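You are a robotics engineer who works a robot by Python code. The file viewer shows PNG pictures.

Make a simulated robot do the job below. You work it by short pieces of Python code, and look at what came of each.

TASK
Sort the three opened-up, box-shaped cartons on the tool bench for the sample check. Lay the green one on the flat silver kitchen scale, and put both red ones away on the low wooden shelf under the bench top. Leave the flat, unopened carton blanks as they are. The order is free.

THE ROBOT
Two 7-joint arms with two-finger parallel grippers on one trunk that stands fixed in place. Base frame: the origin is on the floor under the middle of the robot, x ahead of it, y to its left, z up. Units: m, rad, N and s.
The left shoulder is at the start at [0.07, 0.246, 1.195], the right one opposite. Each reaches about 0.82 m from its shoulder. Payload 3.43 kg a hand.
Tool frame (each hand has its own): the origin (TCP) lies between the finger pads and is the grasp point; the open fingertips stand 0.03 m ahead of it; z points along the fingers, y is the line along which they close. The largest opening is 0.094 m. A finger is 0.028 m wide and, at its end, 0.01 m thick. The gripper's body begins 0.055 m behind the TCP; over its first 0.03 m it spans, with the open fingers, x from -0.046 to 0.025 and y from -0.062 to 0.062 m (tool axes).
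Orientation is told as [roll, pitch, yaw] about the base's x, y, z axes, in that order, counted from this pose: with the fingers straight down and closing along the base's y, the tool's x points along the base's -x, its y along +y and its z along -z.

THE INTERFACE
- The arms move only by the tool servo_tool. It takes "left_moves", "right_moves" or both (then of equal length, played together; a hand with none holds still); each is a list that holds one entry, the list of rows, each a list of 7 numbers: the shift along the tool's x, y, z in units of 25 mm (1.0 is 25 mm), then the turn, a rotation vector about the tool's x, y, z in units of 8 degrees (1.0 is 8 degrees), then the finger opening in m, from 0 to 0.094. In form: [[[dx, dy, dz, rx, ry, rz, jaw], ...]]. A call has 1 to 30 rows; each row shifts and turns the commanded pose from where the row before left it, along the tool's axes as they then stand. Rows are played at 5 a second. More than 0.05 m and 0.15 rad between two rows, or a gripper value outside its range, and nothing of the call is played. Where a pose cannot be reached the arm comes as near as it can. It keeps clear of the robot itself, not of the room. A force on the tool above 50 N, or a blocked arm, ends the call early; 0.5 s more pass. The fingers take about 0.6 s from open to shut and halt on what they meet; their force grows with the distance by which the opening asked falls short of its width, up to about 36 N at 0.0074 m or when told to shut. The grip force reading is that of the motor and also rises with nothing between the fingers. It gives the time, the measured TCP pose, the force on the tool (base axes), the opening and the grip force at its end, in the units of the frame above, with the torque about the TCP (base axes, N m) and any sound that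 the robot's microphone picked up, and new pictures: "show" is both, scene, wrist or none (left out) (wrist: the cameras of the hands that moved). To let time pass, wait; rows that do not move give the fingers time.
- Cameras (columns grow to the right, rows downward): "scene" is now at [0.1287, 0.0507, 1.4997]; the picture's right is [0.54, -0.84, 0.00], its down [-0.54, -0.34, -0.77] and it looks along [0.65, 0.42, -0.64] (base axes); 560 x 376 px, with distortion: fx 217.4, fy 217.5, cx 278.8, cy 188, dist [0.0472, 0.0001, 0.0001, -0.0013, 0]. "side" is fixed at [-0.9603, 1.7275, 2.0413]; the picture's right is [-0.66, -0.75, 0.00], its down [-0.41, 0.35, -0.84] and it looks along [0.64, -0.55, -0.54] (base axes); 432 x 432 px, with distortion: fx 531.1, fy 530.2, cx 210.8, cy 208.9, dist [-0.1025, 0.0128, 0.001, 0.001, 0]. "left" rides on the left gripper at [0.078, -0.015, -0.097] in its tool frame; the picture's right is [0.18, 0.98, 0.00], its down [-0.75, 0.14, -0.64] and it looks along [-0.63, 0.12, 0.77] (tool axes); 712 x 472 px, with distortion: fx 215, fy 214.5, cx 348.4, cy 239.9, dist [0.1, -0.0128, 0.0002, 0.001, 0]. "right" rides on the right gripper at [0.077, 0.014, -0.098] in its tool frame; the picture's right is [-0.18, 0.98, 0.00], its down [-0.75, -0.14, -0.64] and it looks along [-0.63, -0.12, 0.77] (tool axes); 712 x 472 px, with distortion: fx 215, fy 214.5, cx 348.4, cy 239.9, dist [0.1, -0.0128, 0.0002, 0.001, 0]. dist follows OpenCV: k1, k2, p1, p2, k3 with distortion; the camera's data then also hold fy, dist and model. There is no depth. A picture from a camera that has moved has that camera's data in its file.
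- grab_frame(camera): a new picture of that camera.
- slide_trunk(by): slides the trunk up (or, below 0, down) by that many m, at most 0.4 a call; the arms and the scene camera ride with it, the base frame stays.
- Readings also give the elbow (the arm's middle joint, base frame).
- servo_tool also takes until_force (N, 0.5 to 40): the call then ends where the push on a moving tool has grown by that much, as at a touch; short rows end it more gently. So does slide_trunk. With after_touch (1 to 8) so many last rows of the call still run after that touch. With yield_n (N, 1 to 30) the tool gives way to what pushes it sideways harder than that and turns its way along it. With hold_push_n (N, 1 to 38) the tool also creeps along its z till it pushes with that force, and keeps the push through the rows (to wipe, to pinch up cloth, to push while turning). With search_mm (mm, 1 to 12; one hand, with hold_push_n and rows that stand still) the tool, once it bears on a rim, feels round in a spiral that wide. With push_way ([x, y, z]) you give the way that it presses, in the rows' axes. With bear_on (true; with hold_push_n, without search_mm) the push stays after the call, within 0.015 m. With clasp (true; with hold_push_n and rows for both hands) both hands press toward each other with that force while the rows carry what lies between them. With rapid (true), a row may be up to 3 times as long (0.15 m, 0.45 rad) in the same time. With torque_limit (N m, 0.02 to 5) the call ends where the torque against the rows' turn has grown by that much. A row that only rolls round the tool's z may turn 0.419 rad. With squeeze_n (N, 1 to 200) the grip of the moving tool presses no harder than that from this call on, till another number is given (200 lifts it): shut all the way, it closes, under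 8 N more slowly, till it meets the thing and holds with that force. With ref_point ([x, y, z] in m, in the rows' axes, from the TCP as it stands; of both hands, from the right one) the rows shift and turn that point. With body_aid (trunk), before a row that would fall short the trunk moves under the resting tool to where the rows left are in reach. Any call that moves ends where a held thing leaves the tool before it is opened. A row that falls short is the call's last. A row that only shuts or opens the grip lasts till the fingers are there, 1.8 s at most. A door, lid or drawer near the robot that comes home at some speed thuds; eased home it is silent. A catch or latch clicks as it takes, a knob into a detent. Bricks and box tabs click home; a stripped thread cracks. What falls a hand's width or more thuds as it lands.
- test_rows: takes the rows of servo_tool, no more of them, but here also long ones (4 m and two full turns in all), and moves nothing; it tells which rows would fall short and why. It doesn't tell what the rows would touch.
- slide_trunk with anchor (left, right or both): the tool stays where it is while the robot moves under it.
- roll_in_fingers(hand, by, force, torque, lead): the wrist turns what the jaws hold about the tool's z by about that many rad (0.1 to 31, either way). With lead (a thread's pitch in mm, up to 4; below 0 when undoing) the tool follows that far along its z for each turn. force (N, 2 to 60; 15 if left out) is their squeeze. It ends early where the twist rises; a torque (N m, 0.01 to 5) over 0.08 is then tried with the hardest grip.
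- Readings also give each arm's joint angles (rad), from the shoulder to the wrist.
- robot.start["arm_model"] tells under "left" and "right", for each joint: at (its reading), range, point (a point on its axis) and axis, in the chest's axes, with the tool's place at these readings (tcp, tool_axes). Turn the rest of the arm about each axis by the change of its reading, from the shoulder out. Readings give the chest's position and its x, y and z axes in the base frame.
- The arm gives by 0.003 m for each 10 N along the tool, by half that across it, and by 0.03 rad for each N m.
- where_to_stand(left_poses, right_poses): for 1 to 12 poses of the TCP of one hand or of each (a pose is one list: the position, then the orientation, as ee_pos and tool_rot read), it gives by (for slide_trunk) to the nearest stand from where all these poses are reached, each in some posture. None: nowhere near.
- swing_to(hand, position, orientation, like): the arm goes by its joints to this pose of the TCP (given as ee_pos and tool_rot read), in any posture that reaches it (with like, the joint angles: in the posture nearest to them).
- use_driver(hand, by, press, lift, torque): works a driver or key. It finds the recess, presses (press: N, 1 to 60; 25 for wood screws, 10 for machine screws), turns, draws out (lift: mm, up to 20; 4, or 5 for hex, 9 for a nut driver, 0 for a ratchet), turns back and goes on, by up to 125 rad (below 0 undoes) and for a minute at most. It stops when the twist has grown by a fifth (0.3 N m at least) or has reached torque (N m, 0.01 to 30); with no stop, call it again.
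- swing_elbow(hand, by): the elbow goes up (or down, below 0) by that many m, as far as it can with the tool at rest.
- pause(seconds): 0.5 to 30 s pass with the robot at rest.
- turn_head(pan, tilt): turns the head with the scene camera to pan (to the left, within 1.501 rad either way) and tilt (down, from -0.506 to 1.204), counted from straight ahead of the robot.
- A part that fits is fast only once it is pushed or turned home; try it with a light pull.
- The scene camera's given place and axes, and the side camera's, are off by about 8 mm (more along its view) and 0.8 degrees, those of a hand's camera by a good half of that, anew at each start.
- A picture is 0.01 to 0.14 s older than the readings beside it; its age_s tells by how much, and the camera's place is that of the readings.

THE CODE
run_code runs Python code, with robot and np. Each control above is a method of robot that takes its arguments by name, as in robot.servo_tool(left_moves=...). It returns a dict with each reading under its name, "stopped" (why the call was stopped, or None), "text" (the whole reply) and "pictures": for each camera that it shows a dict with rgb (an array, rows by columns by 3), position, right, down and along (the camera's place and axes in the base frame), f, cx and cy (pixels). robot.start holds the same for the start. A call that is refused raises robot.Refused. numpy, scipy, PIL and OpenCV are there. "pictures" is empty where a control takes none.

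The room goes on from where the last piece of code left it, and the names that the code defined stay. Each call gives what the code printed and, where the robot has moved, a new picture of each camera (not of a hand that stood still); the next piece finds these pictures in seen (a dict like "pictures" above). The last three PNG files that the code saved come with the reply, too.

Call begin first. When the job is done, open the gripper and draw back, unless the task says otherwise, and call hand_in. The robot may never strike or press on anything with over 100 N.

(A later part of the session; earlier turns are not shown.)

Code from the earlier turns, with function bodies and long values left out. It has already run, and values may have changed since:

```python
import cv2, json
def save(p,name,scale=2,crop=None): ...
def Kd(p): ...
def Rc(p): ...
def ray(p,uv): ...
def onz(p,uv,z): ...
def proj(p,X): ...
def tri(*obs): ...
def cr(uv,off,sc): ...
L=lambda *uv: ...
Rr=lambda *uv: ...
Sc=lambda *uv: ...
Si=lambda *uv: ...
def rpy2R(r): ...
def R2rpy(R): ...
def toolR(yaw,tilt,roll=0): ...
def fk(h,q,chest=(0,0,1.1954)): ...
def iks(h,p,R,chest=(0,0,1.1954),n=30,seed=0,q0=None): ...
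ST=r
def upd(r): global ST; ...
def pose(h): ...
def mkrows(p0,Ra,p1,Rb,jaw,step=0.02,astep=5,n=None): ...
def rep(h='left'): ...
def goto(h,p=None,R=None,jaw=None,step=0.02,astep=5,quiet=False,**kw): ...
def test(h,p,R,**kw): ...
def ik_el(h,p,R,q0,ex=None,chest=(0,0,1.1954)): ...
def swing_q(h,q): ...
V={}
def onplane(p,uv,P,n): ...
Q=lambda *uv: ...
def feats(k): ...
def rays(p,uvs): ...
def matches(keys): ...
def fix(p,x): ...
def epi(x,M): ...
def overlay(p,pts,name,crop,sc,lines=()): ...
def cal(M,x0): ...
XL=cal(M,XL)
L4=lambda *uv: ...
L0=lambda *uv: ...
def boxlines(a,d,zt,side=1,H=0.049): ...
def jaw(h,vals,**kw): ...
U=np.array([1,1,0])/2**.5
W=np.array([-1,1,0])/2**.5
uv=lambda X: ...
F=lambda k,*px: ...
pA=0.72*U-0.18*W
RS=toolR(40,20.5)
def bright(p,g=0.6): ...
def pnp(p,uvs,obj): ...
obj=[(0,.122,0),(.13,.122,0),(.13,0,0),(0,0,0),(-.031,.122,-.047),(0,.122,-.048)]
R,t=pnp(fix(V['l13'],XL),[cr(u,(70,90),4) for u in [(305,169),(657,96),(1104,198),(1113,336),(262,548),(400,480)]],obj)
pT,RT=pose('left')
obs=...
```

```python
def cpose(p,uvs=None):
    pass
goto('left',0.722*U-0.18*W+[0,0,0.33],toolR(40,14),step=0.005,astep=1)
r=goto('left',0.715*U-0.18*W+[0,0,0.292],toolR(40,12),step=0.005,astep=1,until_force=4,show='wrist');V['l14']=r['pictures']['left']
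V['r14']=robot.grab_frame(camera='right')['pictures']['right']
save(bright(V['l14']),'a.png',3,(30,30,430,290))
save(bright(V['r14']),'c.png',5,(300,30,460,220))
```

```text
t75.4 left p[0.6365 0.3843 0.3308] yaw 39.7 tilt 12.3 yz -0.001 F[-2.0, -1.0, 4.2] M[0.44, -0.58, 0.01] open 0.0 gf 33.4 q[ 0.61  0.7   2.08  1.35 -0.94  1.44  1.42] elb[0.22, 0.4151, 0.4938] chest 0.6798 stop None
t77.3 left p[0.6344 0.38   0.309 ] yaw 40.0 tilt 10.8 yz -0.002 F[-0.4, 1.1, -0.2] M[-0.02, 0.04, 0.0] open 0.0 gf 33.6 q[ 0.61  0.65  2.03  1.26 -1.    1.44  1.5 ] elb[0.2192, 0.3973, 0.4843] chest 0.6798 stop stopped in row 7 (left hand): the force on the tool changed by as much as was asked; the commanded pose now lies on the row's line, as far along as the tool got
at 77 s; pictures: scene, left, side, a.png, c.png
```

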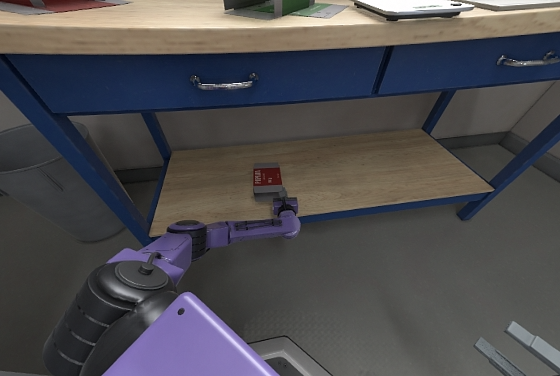

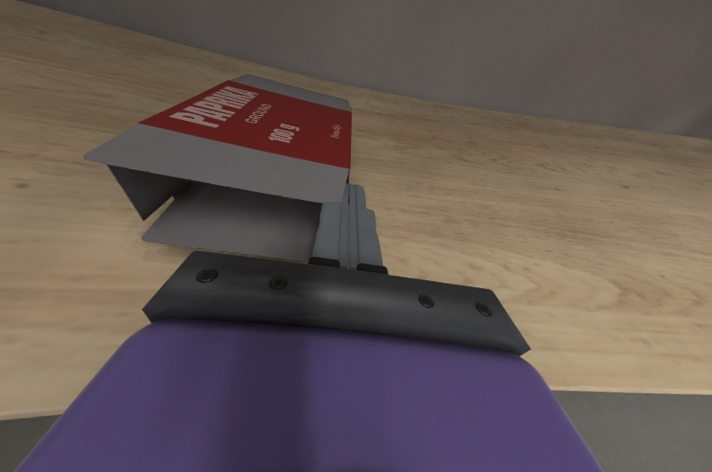

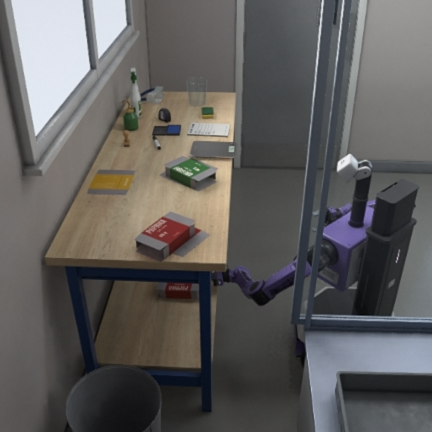

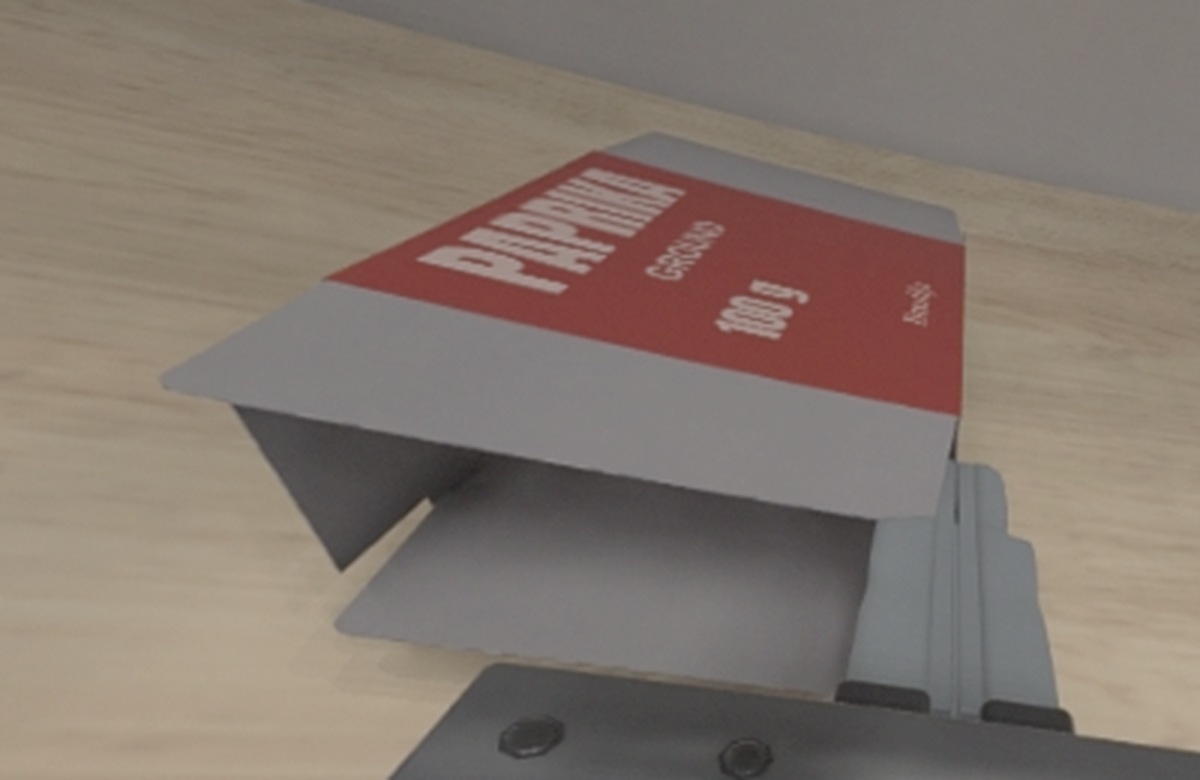

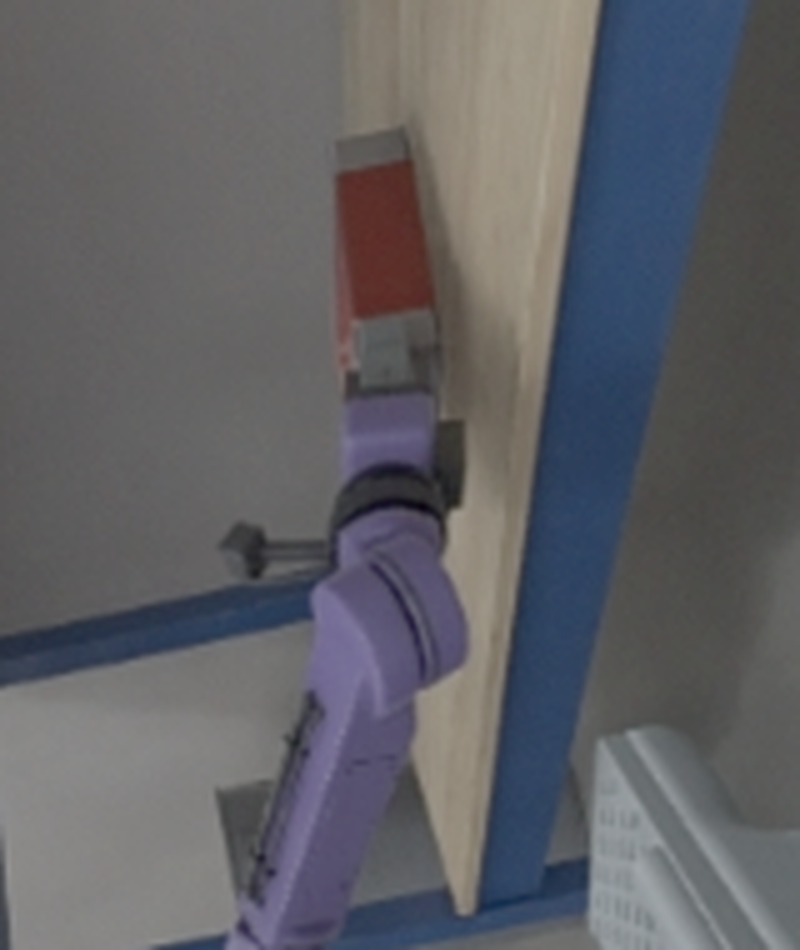

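```python
R,t=pnp(fix(V['l14'],XL),[cr(u,(30,30),3) for u in [(322,280),(597,151),(965,246),(960,416),(341,572),(433,503)]],obj)
def crep(R,t):
    print(t,'yaw',np.degrees(np.arctan2(R[1,0],R[0,0])).round(1),'pitch',np.degrees(np.arcsin(-R[2,0])).round(1),'roll',np.degrees(np.arcsin(-R[2,1])).round(1))
    for nm,x in [('far bottom R',(.174,0,-.05)),('far bottom L',(.174,.12,-.05)),('near bottom R',(-.044,0,-.05)),('near bottom L',(-.044,.12,-.05))]: print(nm,uv(R@np.array(x)+t))
    pT,RT=pose('left');print('TCP in carton',R.T@(pT-t),'tip',R.T@(pT+RT[:,2]*.03-t))
crep(R,t)
def plane_h(keys,minb=0.03):
    Z=[]
    for A_,B_,ra,rb in matches(keys):
        A,B=fix(V[A_],XL),fix(V[B_],XL)
        if np.linalg.norm(A['position']-B['position'])<minb: continue
        for va,vb in zip(ra@Rc(A).T,rb@Rc(B).T):
            t=np.linalg.lstsq(np.c_[va,-vb],B['position']-A['position'],rcond=None)[0]
            X=A['position']+t[0]*va
            if np.linalg.norm(X-B['position']-t[1]*vb)<0.003: Z.append(X)
    return np.array(Z)
Z=plane_h(['l13','l14']);print(np.sort(Z[:,2]).round(3) if len(Z) else None)
```

```text
err 1.7495939560934346
[0.6685 0.4088 0.3192] yaw 39.9 pitch 6.5 roll 0.2
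far bottom R [ 0.928 -0.199  0.25 ]
far bottom L [ 0.939 -0.079  0.249]
near bottom R [ 0.713 -0.179  0.275]
near bottom L [ 0.723 -0.06   0.274]
TCP in carton [-0.0432 -0.0002 -0.0152] tip [-0.0133 -0.0001 -0.0174]
[0.165 0.24  0.24  0.24  0.241 0.243 0.244 0.245 0.245 0.245 0.246 0.246
 0.246 0.246 0.247 0.247 0.271 0.294]
at 77 s; pictures: none, as the robot has not moved
```

```python
RS2=toolR(40,4.5)
goto('left',0.716*U-0.18*W+[0,0,0.305],RS2,step=0.005,astep=1.5)
goto('left',0.694*U-0.178*W+[0,0,0.298],RS2,step=0.005,astep=1.5)
r=goto('left',0.694*U-0.178*W+[0,0,0.279],RS2,step=0.0015,until_force=2.5,show='wrist');V['l15']=r['pictures']['left']
V['r15']=robot.grab_frame(camera='right')['pictures']['right']
save(bright(V['l15']),'a.png',3,(30,30,430,290))
save(bright(V['r15']),'c.png',5,(300,30,460,220))
```

```text
t78.8 left p[0.6324 0.3786 0.3047] yaw 40.0 tilt 5.3 yz 0.004 F[-0.6, -0.6, -0.4] M[-0.06, -0.01, 0.02] open 0.0 gf 33.5 q[ 0.61  0.62  1.99  1.19 -1.13  1.48  1.59] elb[0.2251, 0.3927, 0.4794] chest 0.6798 stop None
t80.1 left p[0.6169 0.3655 0.2971] yaw 39.8 tilt 4.2 yz -0.002 F[0.7, -0.1, 0.2] M[-0.02, 0.02, 0.02] open 0.0 gf 33.4 q[ 0.59  0.62  1.96  1.22 -1.18  1.55  1.57] elb[0.2218, 0.3889, 0.4751] chest 0.6798 stop None
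t83.1 left p[0.6177 0.3646 0.2841] yaw 40.6 tilt 4.7 yz -0.003 F[-0.3, 0.0, 0.5] M[0.02, -0.01, 0.02] open 0.0 gf 33.5 q[ 0.6   0.58  1.95  1.16 -1.18  1.54  1.61] elb[0.2249, 0.3814, 0.4748] chest 0.6798 stop stopped in row 13 (left hand): the force on the tool changed by as much as was asked; the commanded pose now lies on the row's line, as far along as the tool got
at 83 s; pictures: scene, left, side, a.png, c.png
```

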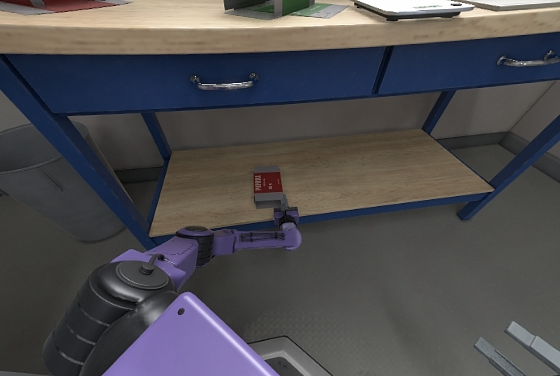

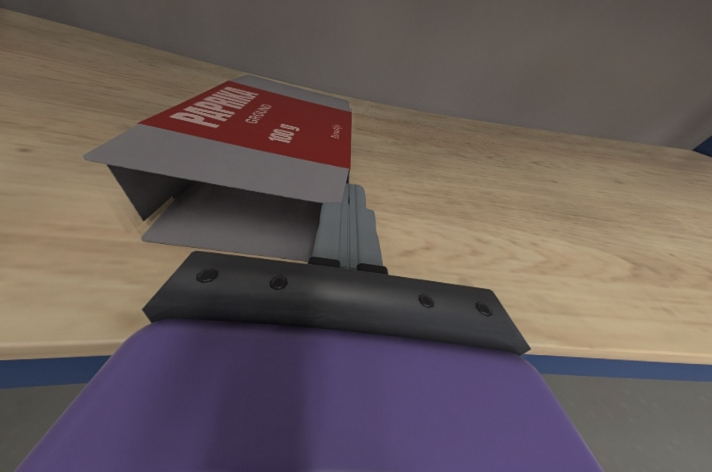

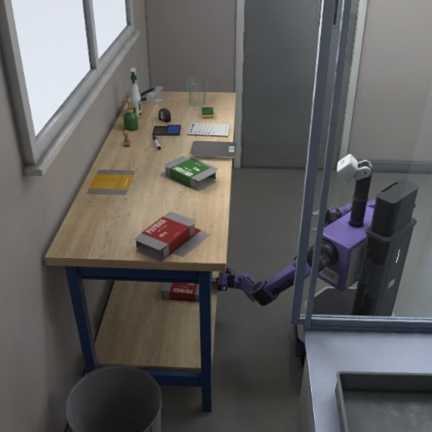

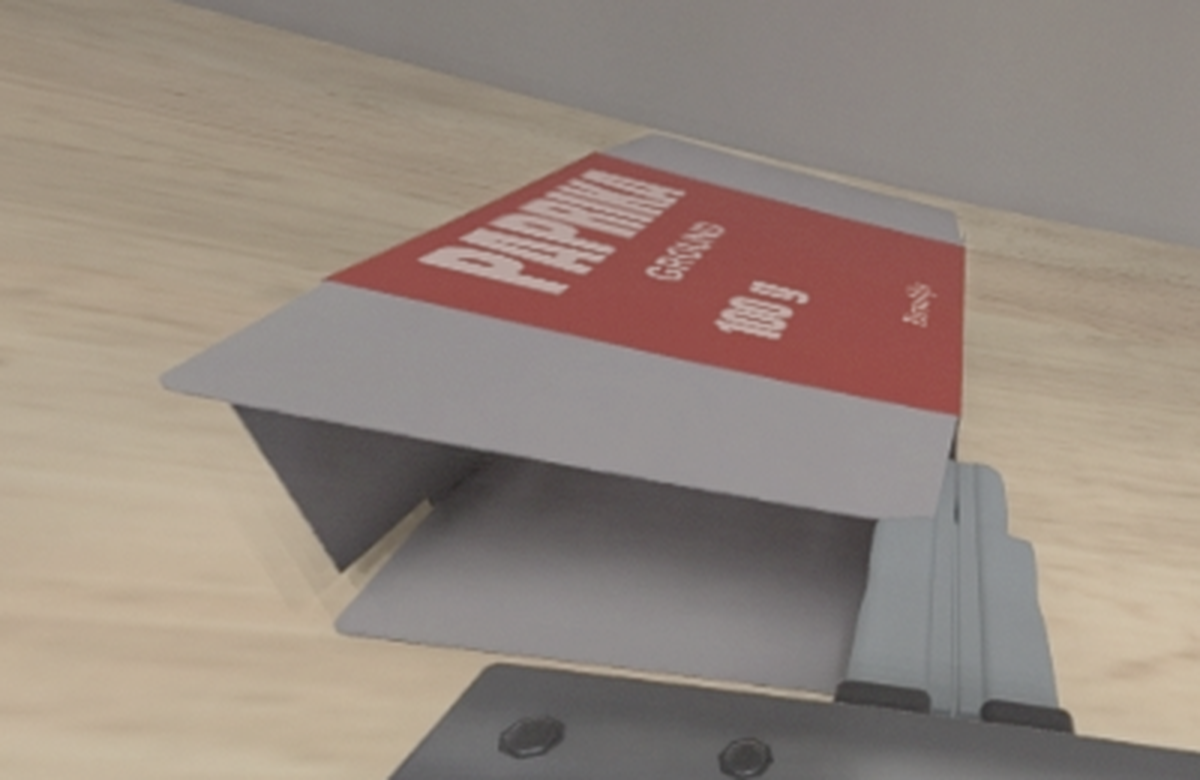

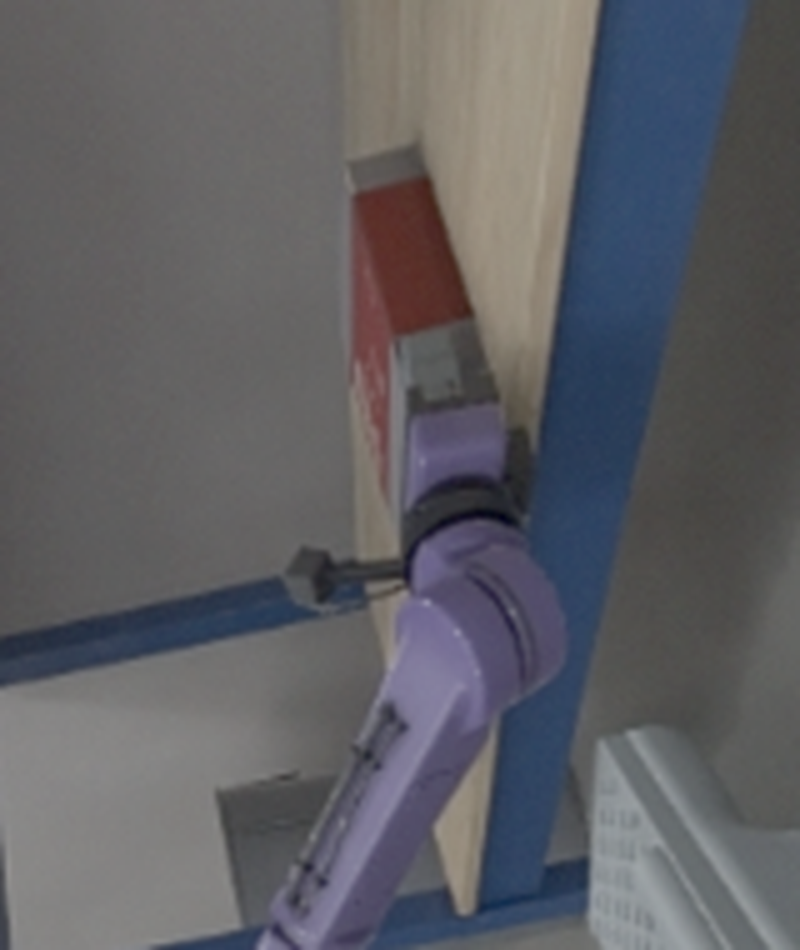

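```python
jaw('left',[0.004,0.008,0.014,0.02,0.026,0.026])
p,R=pose('left');dz=R[:,2].copy();dz[2]=0
goto('left',p-0.008*dz+[0,0,-0.003],R,step=0.003)
goto('left',p-0.06*dz+[0,0,-0.002],R,step=0.006)
goto('left',p-0.12*dz+[0,0,0.08],toolR(35,15),step=0.015)
```

```text
t84.8 left p[0.6172 0.3658 0.2838] yaw 40.5 tilt 4.3 yz -0.002 F[-1.0, 0.2, 0.7] M[0.02, -0.02, 0.01] open 0.0262 gf 0.1 q[ 0.6   0.58  1.95  1.16 -1.18  1.54  1.61] elb[0.2266, 0.3832, 0.4732] chest 0.6798 stop None
t85.8 left p[0.6105 0.3599 0.2799] yaw 40.3 tilt 4.4 yz -0.003 F[0.3, 0.3, -0.9] M[0.02, 0.0, 0.01] open 0.0262 gf 0.0 q[ 0.59  0.58  1.94  1.18 -1.2   1.57  1.6 ] elb[0.2191, 0.3812, 0.4729] chest 0.6798 stop None
t87.9 left p[0.5719 0.3278 0.2837] yaw 40.4 tilt 4.3 yz -0.003 F[0.8, 0.5, -0.3] M[0.0, 0.04, -0.01] open 0.0262 gf 0.0 q[ 0.53  0.62  1.9   1.35 -1.28  1.75  1.49] elb[0.2082, 0.3911, 0.4677] chest 0.68 stop None
t89.9 left p[0.5257 0.287  0.3635] yaw 35.4 tilt 15.2 yz 0.002 F[0.2, 1.0, 0.3] M[0.01, 0.01, 0.05] open 0.0262 gf 0.1 q[ 0.49  0.83  1.99  1.9  -1.13  1.9   1.16] elb[0.1835, 0.4391, 0.4943] chest 0.6799 stop None
at 90 s; pictures: scene, left, side
```

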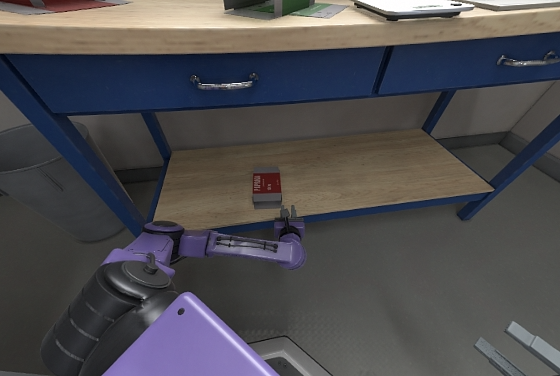

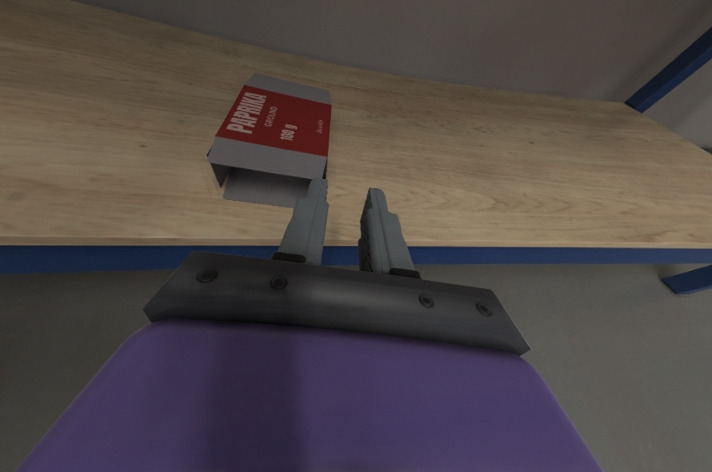

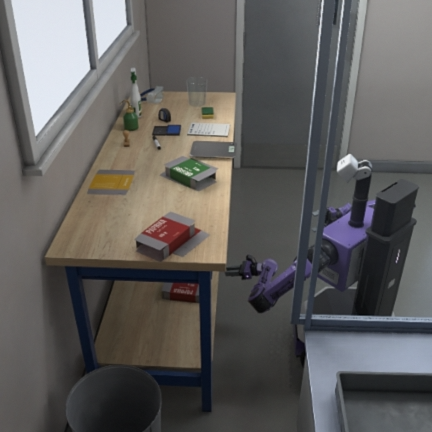

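```python
V['l16']=seen['left']
goto('left',(0.46,0.08,0.43),toolR(-10,25),jaw=0.034,step=0.025)
eu=np.array(ST['left_elbow'])@U;print('elbow u',eu)
if eu<0.46:
    upd(robot.slide_trunk(by=0.3));rep()
    upd(robot.slide_trunk(by=0.27));rep()
```

```text
t92.3 left p[0.4586 0.0797 0.4291] yaw -10.0 tilt 25.1 yz -0.004 F[-0.4, -1.1, -0.5] M[-0.02, 0.0, -0.03] open 0.0339 gf 0.0 q[ 0.59  0.8   1.87  2.31 -0.73  1.51  0.88] elb[0.2016, 0.4338, 0.5017] chest 0.6802 stop None
elbow u 0.4492956487659323
t96.2 left p[0.4589 0.0801 0.7282] yaw -10.1 tilt 25.1 yz -0.002 F[0.7, -0.1, -0.5] M[-0.01, 0.02, -0.01] open 0.0339 gf 0.2 q[ 0.58  0.79  1.89  2.31 -0.73  1.51  0.87] elb[0.2, 0.4328, 0.7956] chest 0.9776 stop None
t100.1 left p[0.4593 0.08   0.998 ] yaw -10.1 tilt 25.1 yz -0.002 F[0.8, -0.1, 0.0] M[0.0, -0.02, -0.03] open 0.0339 gf 0.0 q[ 0.58  0.79  1.88  2.31 -0.73  1.5   0.87] elb[0.2002, 0.432, 1.0682] chest 1.2506 stop None
at 100 s; pictures: scene, right, left, side
```

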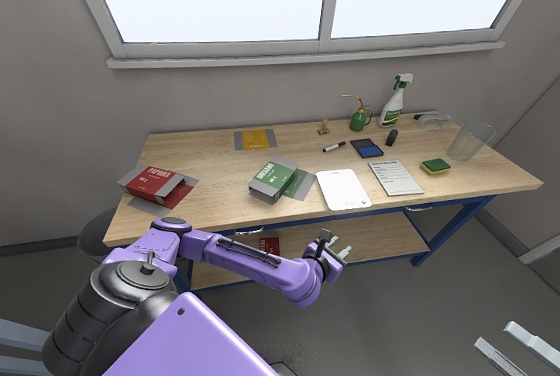

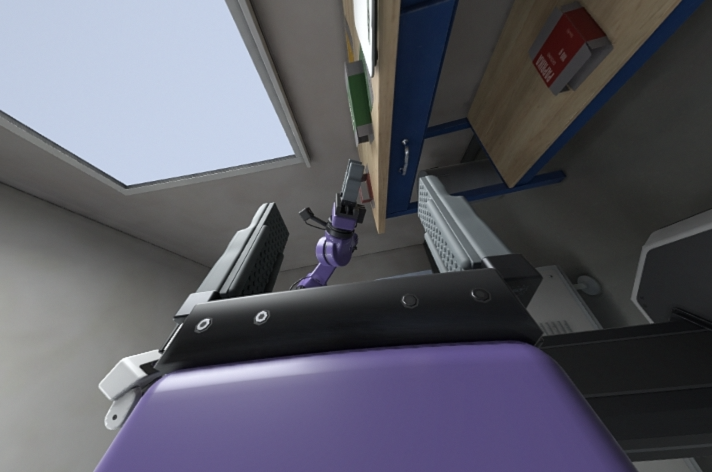

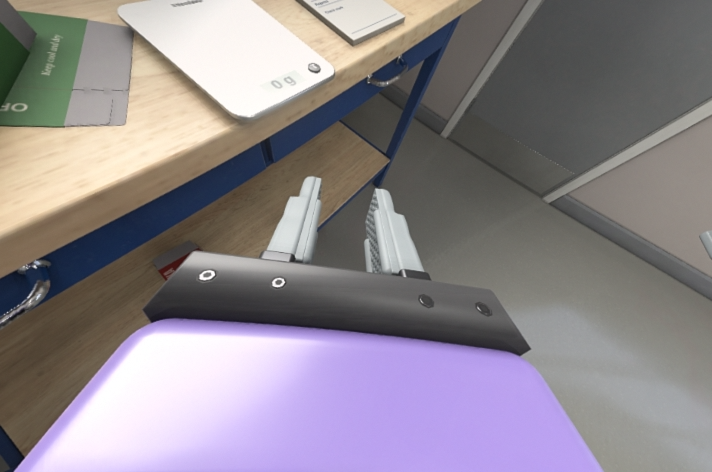

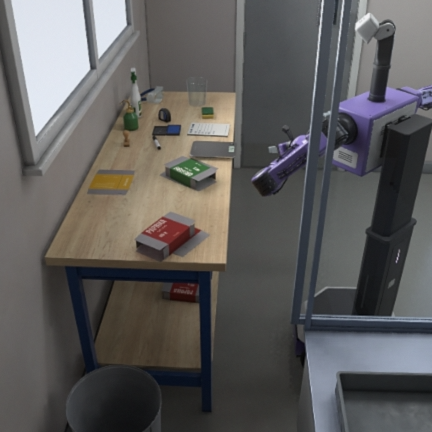

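```python
V['l17']=seen['left']
M=matches(['l0','l1','l2','l3','l4','l5','l6','l7'])
XL=cal(M,XL)
save(V['l1'],'a.png',4,(270,100,580,280))
save(V['l3'],'b.png',4,(300,100,630,290))
save(V['l7'],'c.png',4,(380,0,712,220))
```

```text
[ 0.0001 -0.0011 -0.0016  0.0012  0.0042 -0.002 ] 0.48708570460727596 [ 0.546   0.3926 -0.7781  0.8971 -0.2489 -0.0915  0.3805 -1.1989]
at 100 s; pictures: a.png, b.png, c.png
```

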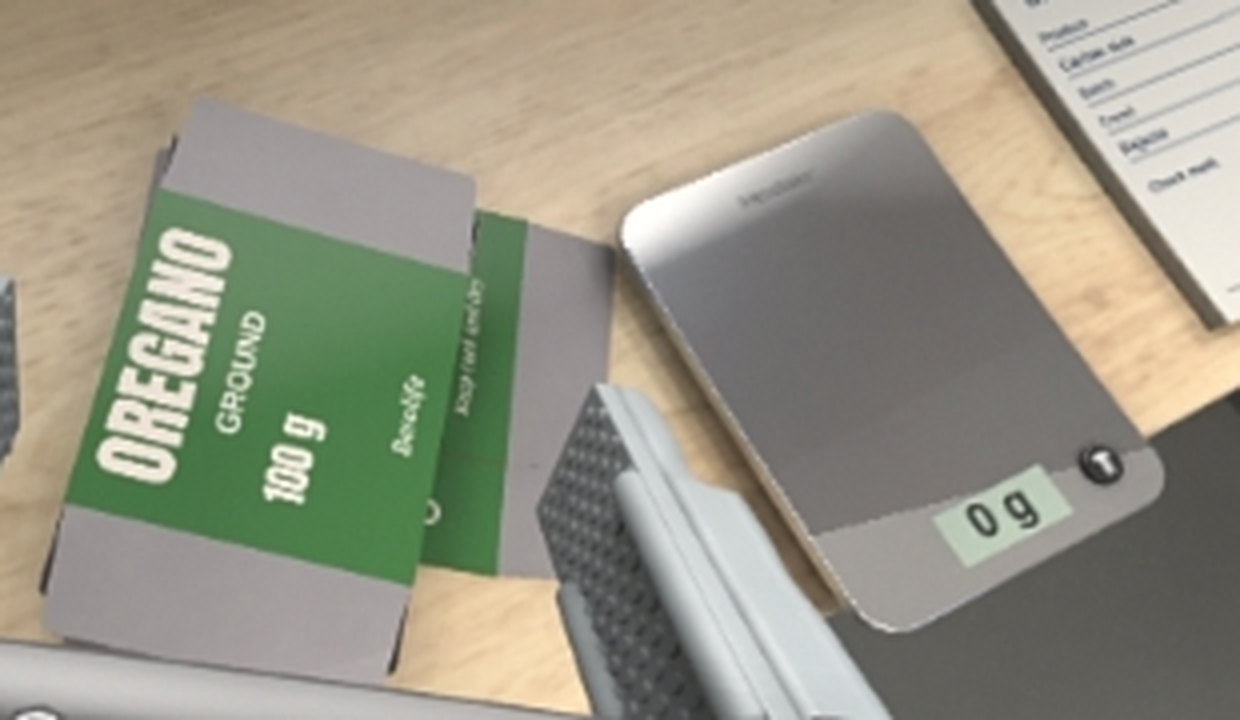

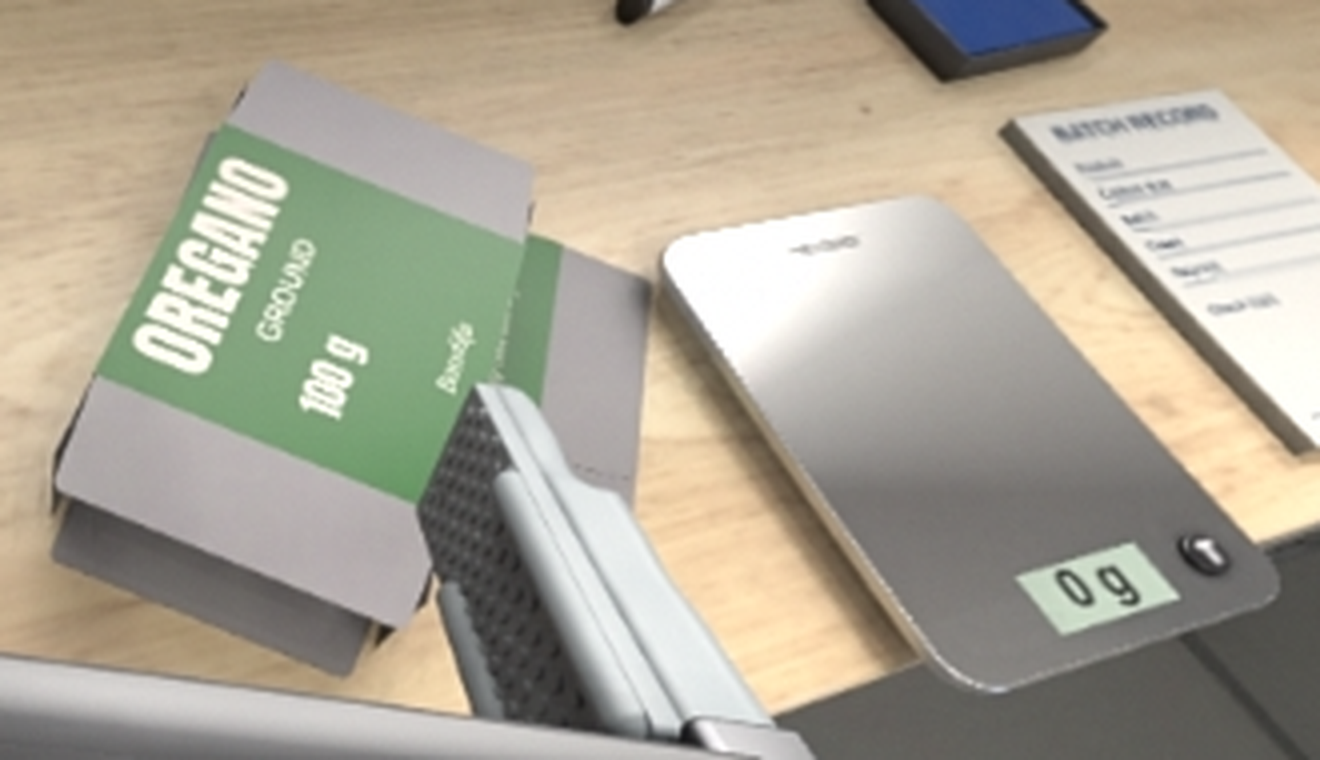

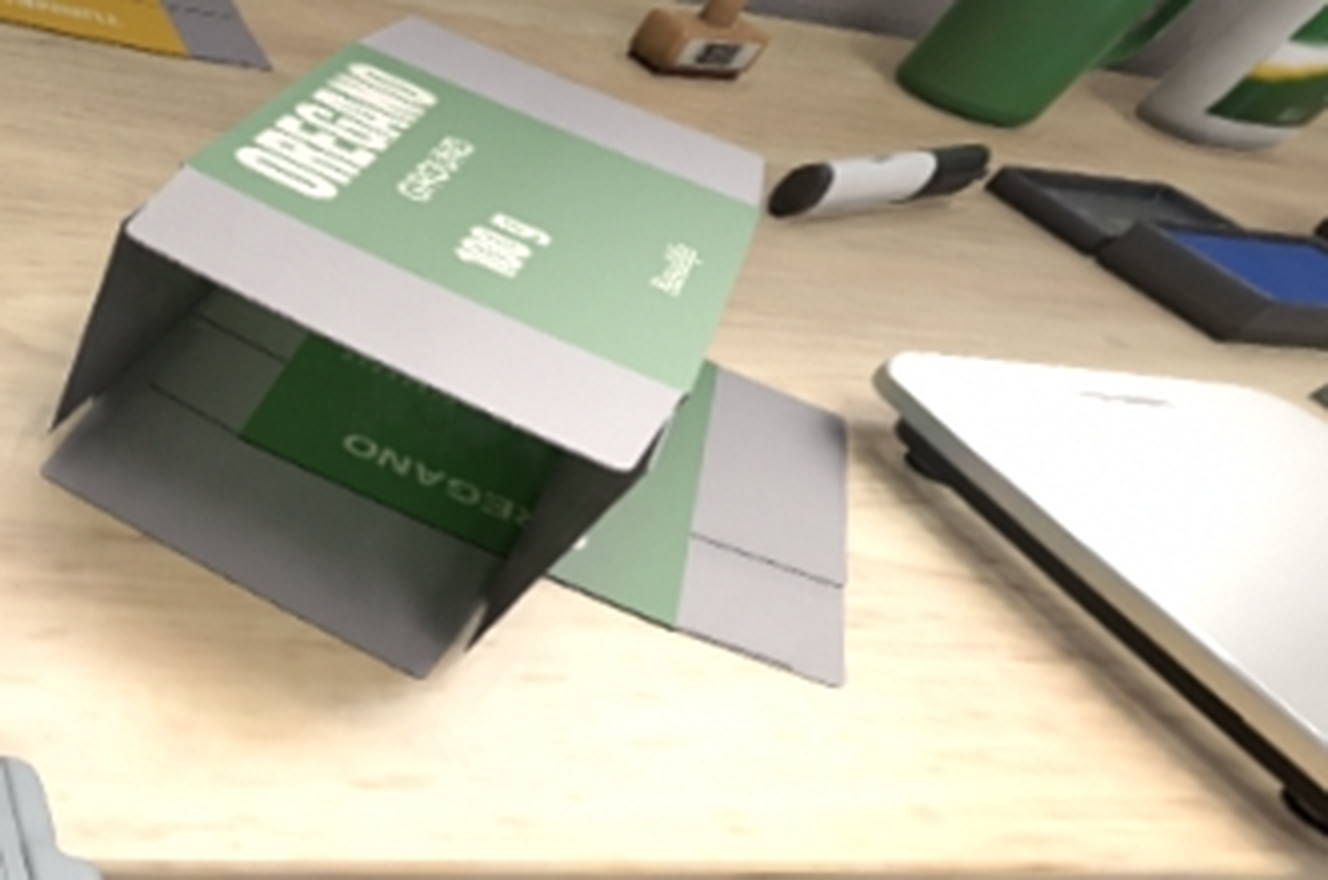

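```python
A1=lambda *u:(fix(V['l1'],XL),cr(u,(270,100),4))
A3=lambda *u:(fix(V['l3'],XL),cr(u,(300,100),4))
A7=lambda *u:(fix(V['l7'],XL),cr(u,(380,0),4))
G={}
for nm,o in [('nearL',(A1(65,504),A3(96,376),A7(186,165))),('farL',(A1(160,187),A3(222,124),A7(357,42))),('farR',(A1(470,274),A3(526,243),A7(760,210))),('nearR',(A1(413,586),A3(416,505),A7(691,394))),
  ('blank farR',(A1(615,247),A3(652,283),A7(848,425))),('blank g/grey near',(A1(497,576),A7(676,628))),('blank g/grey far',(A1(528,221),A3(561,246),A7(717,367))),('botflap R',(A3(347,677),A7(425,682))),('botflap L',(A3(52,555),A7(42,472)))]:
    G[nm],e=tri(*o);print(nm,G[nm],np.round(e,4))
L17=lambda *u:(fix(V['l17'],XL),u)
for nm,o in [('T',(A1(1101,464),A3(1203,553),L17(314,68))),('logo',(A1(776,190),A3(826,244),A7(1126,399))),('disp FL',(A1(968,568),A3(1063,634))),('disp BL',(A1(934,517),A3(1016,577)))]:
    X,e=tri(*o);print(nm,X,uv(X),np.round(e,4))
for u_ in [(660,260),(800,212),(920,197),(1100,385),(1280,585),(1130,650),(990,692),(800,490)]: print(uv(onz(*A3(*u_),0.922)))
```

```text
nearL [0.5764 0.4917 0.9513] [0.0005 0.0003 0.0005]
farL [0.7064 0.5028 0.9499] [0.0011 0.0012 0.0003]
farR [0.7172 0.3793 0.9498] [0.0006 0.0002 0.0007]
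nearR [0.5872 0.3728 0.9504] [0.0044 0.008  0.0036]
blank farR [0.7961 0.3068 0.897 ] [0.0003 0.0003 0.0005]
blank g/grey near [0.6185 0.3258 0.9002] [0.0007 0.0007]
blank g/grey far [0.7928 0.3521 0.8981] [0.0011 0.0007 0.0005]
botflap R [0.5434 0.3709 0.8993] [0.0002 0.0002]
botflap L [0.5345 0.484  0.9002] [0.0002 0.0002]
T [0.7484 0.0854 0.9177] [ 0.59  -0.469  0.918] [0.0008 0.0011 0.0014]
logo [0.8367 0.2468 0.9166] [ 0.766 -0.417  0.917] [0.0006 0.0008 0.0003]
disp FL [0.68   0.1396 0.9179] [ 0.58  -0.382  0.918] [0.0006 0.0006]
disp BL [0.7001 0.1533 0.9148] [ 0.603 -0.387  0.915] [0.0006 0.0006]
[ 0.774 -0.325  0.922]
[ 0.783 -0.409  0.922]
[ 0.777 -0.476  0.922]
[ 0.666 -0.482  0.922]
[ 0.571 -0.478  0.922]
[ 0.568 -0.396  0.922]
[ 0.571 -0.331  0.922]
[ 0.659 -0.316  0.922]
at 100 s; pictures: none, as the robot has not moved
```

```python
aG=G['nearL'].copy();dG=G['farL']-G['nearL'];dG[2]=0;dG/=np.linalg.norm(dG);yawG=np.degrees(np.arctan2(dG[1],dG[0]));print(yawG)
RG=toolR(yawG,21)
pre=aG+dG*(-0.095);pre[2]=0.942
goto('left',(0.48,0.30,1.02),toolR(0,22),step=0.025)
goto('left',pre+[0,0,0.05],RG,step=0.025)
r=goto('left',pre,RG,step=0.01,until_force=5,show='wrist');V['l18']=r['pictures']['left']
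overlay(fix(V['l18'],XL),[],'a.png',(260,0,600,270),4,boxlines(aG,dG,0.951,side=-1))
```

```text
4.863254691237576
t102.3 left p[0.4808 0.2982 1.0204] yaw -0.0 tilt 22.0 yz 0.002 F[0.1, -0.9, -0.1] M[-0.01, 0.02, 0.0] open 0.0339 gf 0.0 q[ 0.56  1.52  2.    2.39 -0.54  1.02  1.45] elb[0.1007, 0.5324, 1.2223] chest 1.2504 stop None
t104.3 left p[0.4813 0.4855 0.9911] yaw 4.5 tilt 21.0 yz 0.003 F[0.7, 0.0, 0.1] M[0.0, -0.03, 0.0] open 0.0339 gf 0.1 q[ 0.53  1.78  1.89  2.05 -0.93  0.6   2.26] elb[0.0595, 0.5357, 1.2811] chest 1.2471 stop None
t106.7 left p[0.483  0.4828 0.9432] yaw 5.0 tilt 20.9 yz 0.003 F[0.4, -0.1, -0.9] M[0.02, 0.01, 0.02] open 0.0339 gf 0.0 q[ 0.53  1.66  1.82  1.95 -1.04  0.67  2.28] elb[0.0779, 0.5377, 1.2495] chest 1.2471 stop None
at 107 s; pictures: scene, left, side, a.png
```

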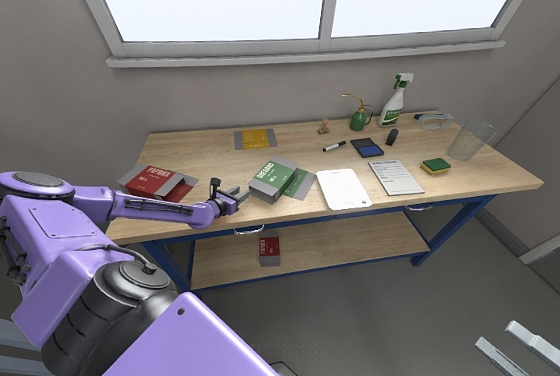

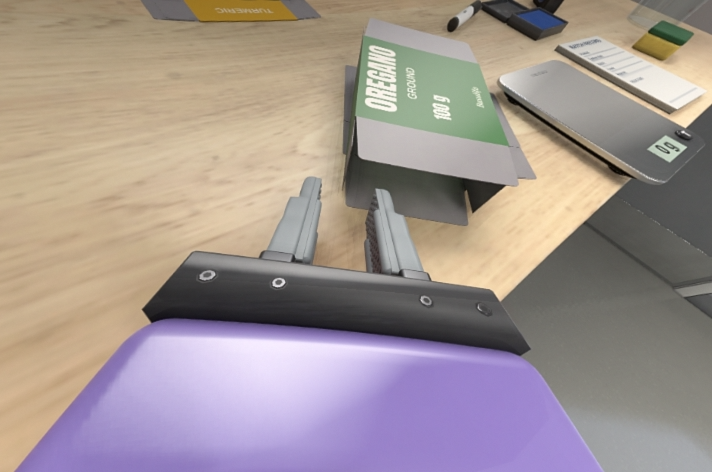

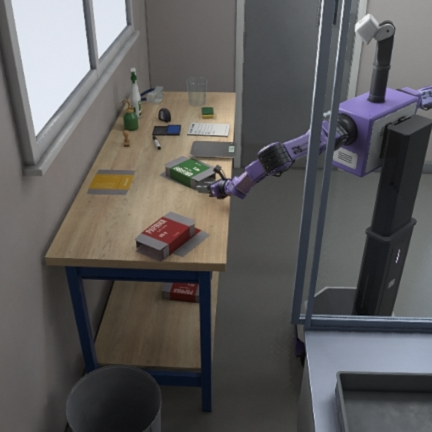

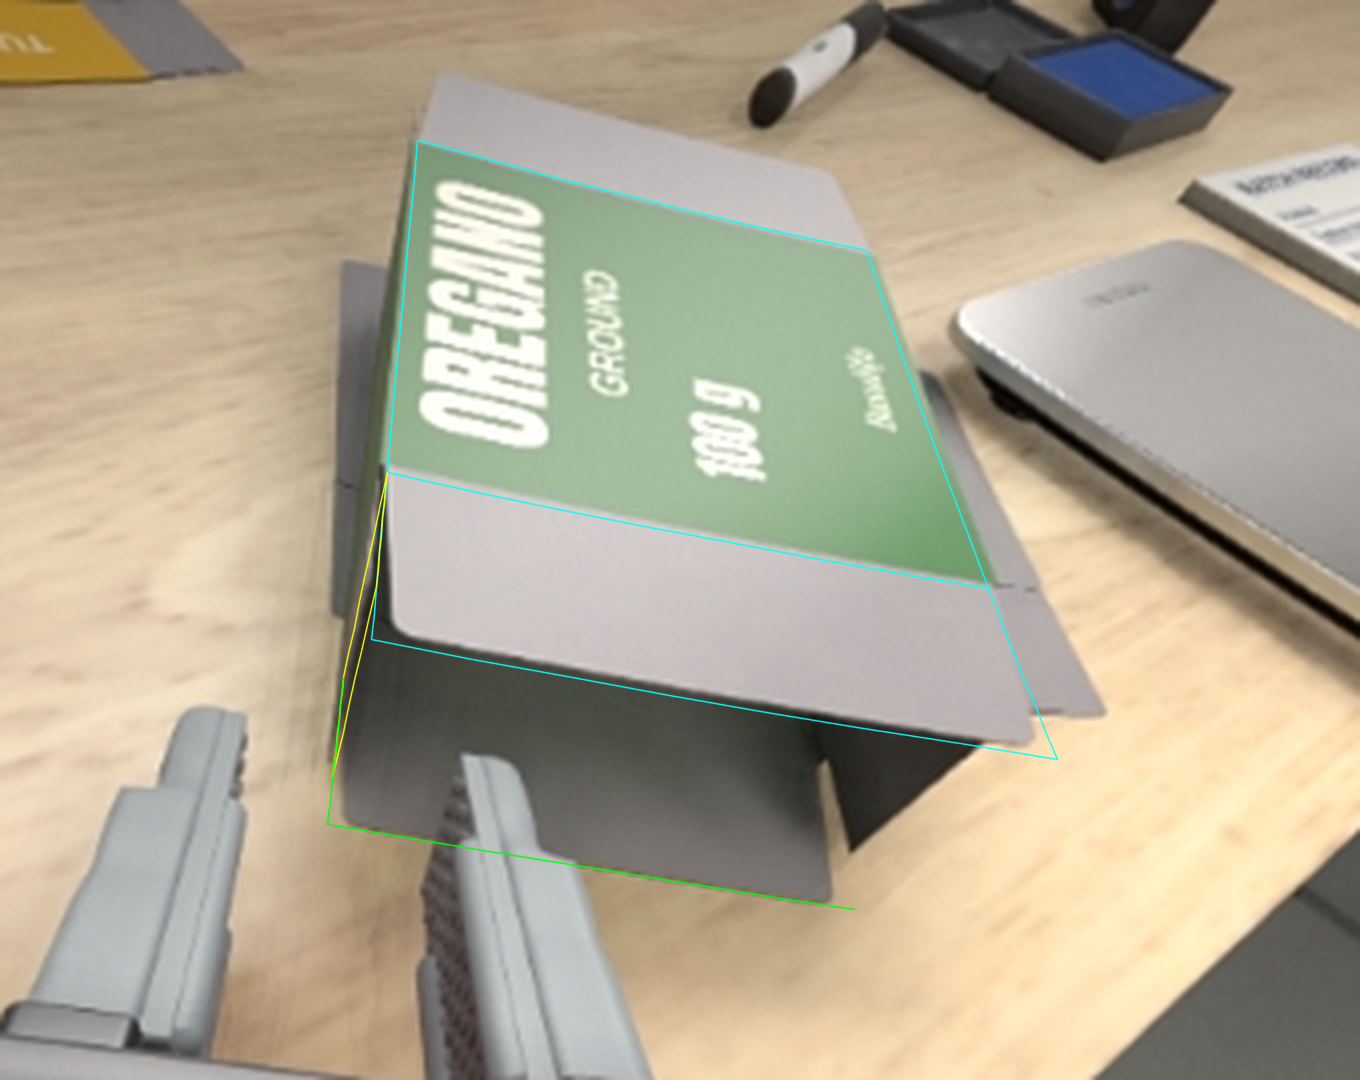

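```python
g=aG+dG*(-0.037)+np.array([0,0.001,0]);g[2]=0.9292
r=goto('left',g,RG,step=0.005,until_force=4,show='wrist');V['l19']=r['pictures']['left']
overlay(fix(V['l19'],XL),[],'a.png',(260,0,680,290),3,boxlines(aG,dG,0.951,side=-1))
print((pose('left')[0]-aG)@dG)
```

```text
t109.6 left p[0.5387 0.4894 0.9288] yaw 5.3 tilt 21.1 yz -0.005 F[-0.8, 0.2, 0.9] M[-0.03, -0.02, -0.01] open 0.0339 gf 0.0 q[ 0.6   1.48  1.84  1.75 -0.92  0.55  2.19] elb[0.105, 0.5318, 1.2071] chest 1.2471 stop None
-0.03778184600265667
at 110 s; pictures: scene, left, side, a.png
```

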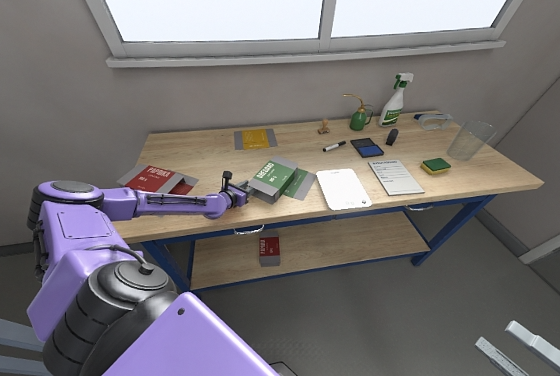

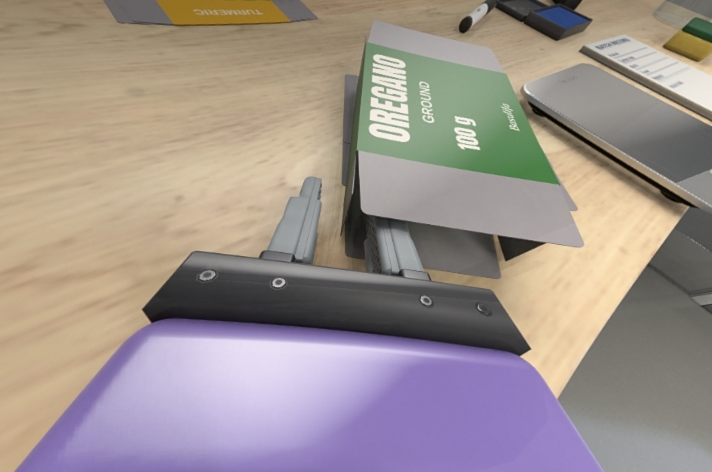

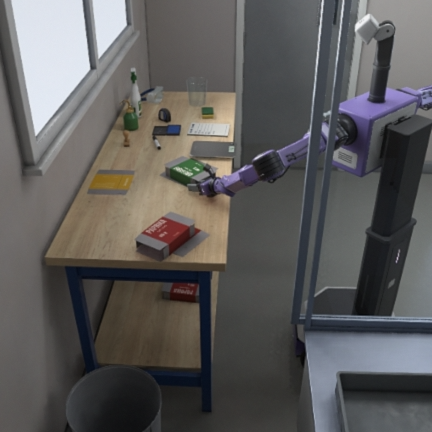

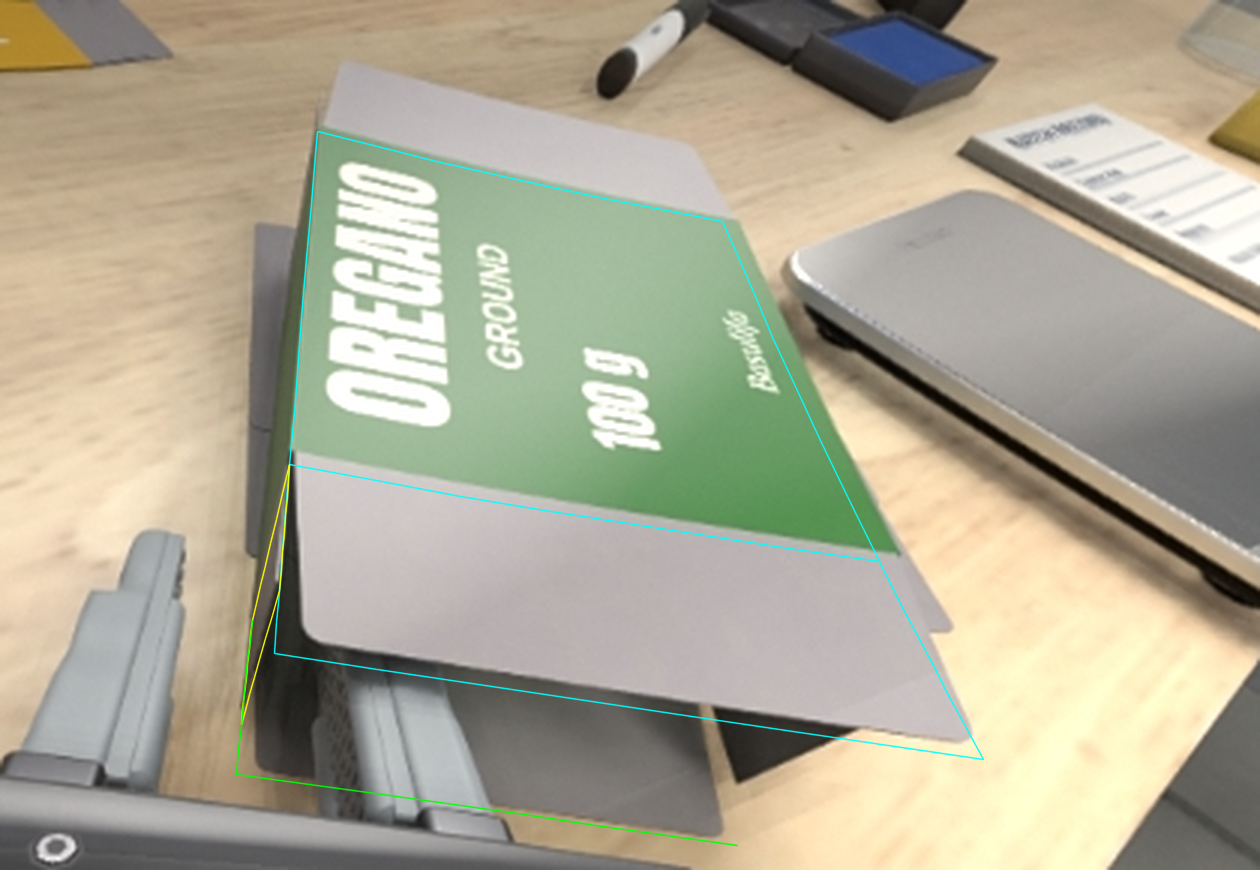

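```python
g=pose('left')[0]+dG*0.002
goto('left',g,RG,step=0.002)
r=jaw('left',[0.024,0.016,0.01,0.005,0,0,0],squeeze_n=200,show='wrist');V['l20']=r['pictures']['left']
gG,RgG=pose('left')
r=goto('left',gG+[0,0,0.015],RgG,step=0.003,until_force=6,show='wrist');V['l21']=r['pictures']['left']
save(V['l20'],'a.png',3,(300,0,680,290))
save(V['l21'],'b.png',3,(300,0,680,290))
```

```text
t110.1 left p[0.5398 0.489  0.9273] yaw 4.8 tilt 21.1 yz -0.005 F[0.0, 0.7, -0.1] M[0.03, 0.0, 0.02] open 0.0339 gf 0.0 q[ 0.61  1.48  1.84  1.74 -0.94  0.53  2.21] elb[0.1069, 0.5304, 1.2057] chest 1.2471 stop None
t113.9 left p[0.5409 0.4904 0.9287] yaw 4.5 tilt 20.9 yz 0.003 F[0.1, -0.4, 0.5] M[-0.01, -0.03, -0.05] open 0.0029 gf 36.6 q[ 0.61  1.48  1.84  1.74 -0.96  0.53  2.23] elb[0.1073, 0.5312, 1.209] chest 1.2471 stop None
t115.6 left p[0.5397 0.4907 0.9432] yaw 4.5 tilt 20.8 yz 0.002 F[-0.6, 0.5, -0.1] M[0.01, 0.07, 0.0] open 0.0029 gf 36.2 q[ 0.63  1.52  1.84  1.78 -0.9   0.52  2.19] elb[0.1044, 0.534, 1.2159] chest 1.2471 stop None
at 116 s; pictures: scene, left, side, a.png, b.png
```

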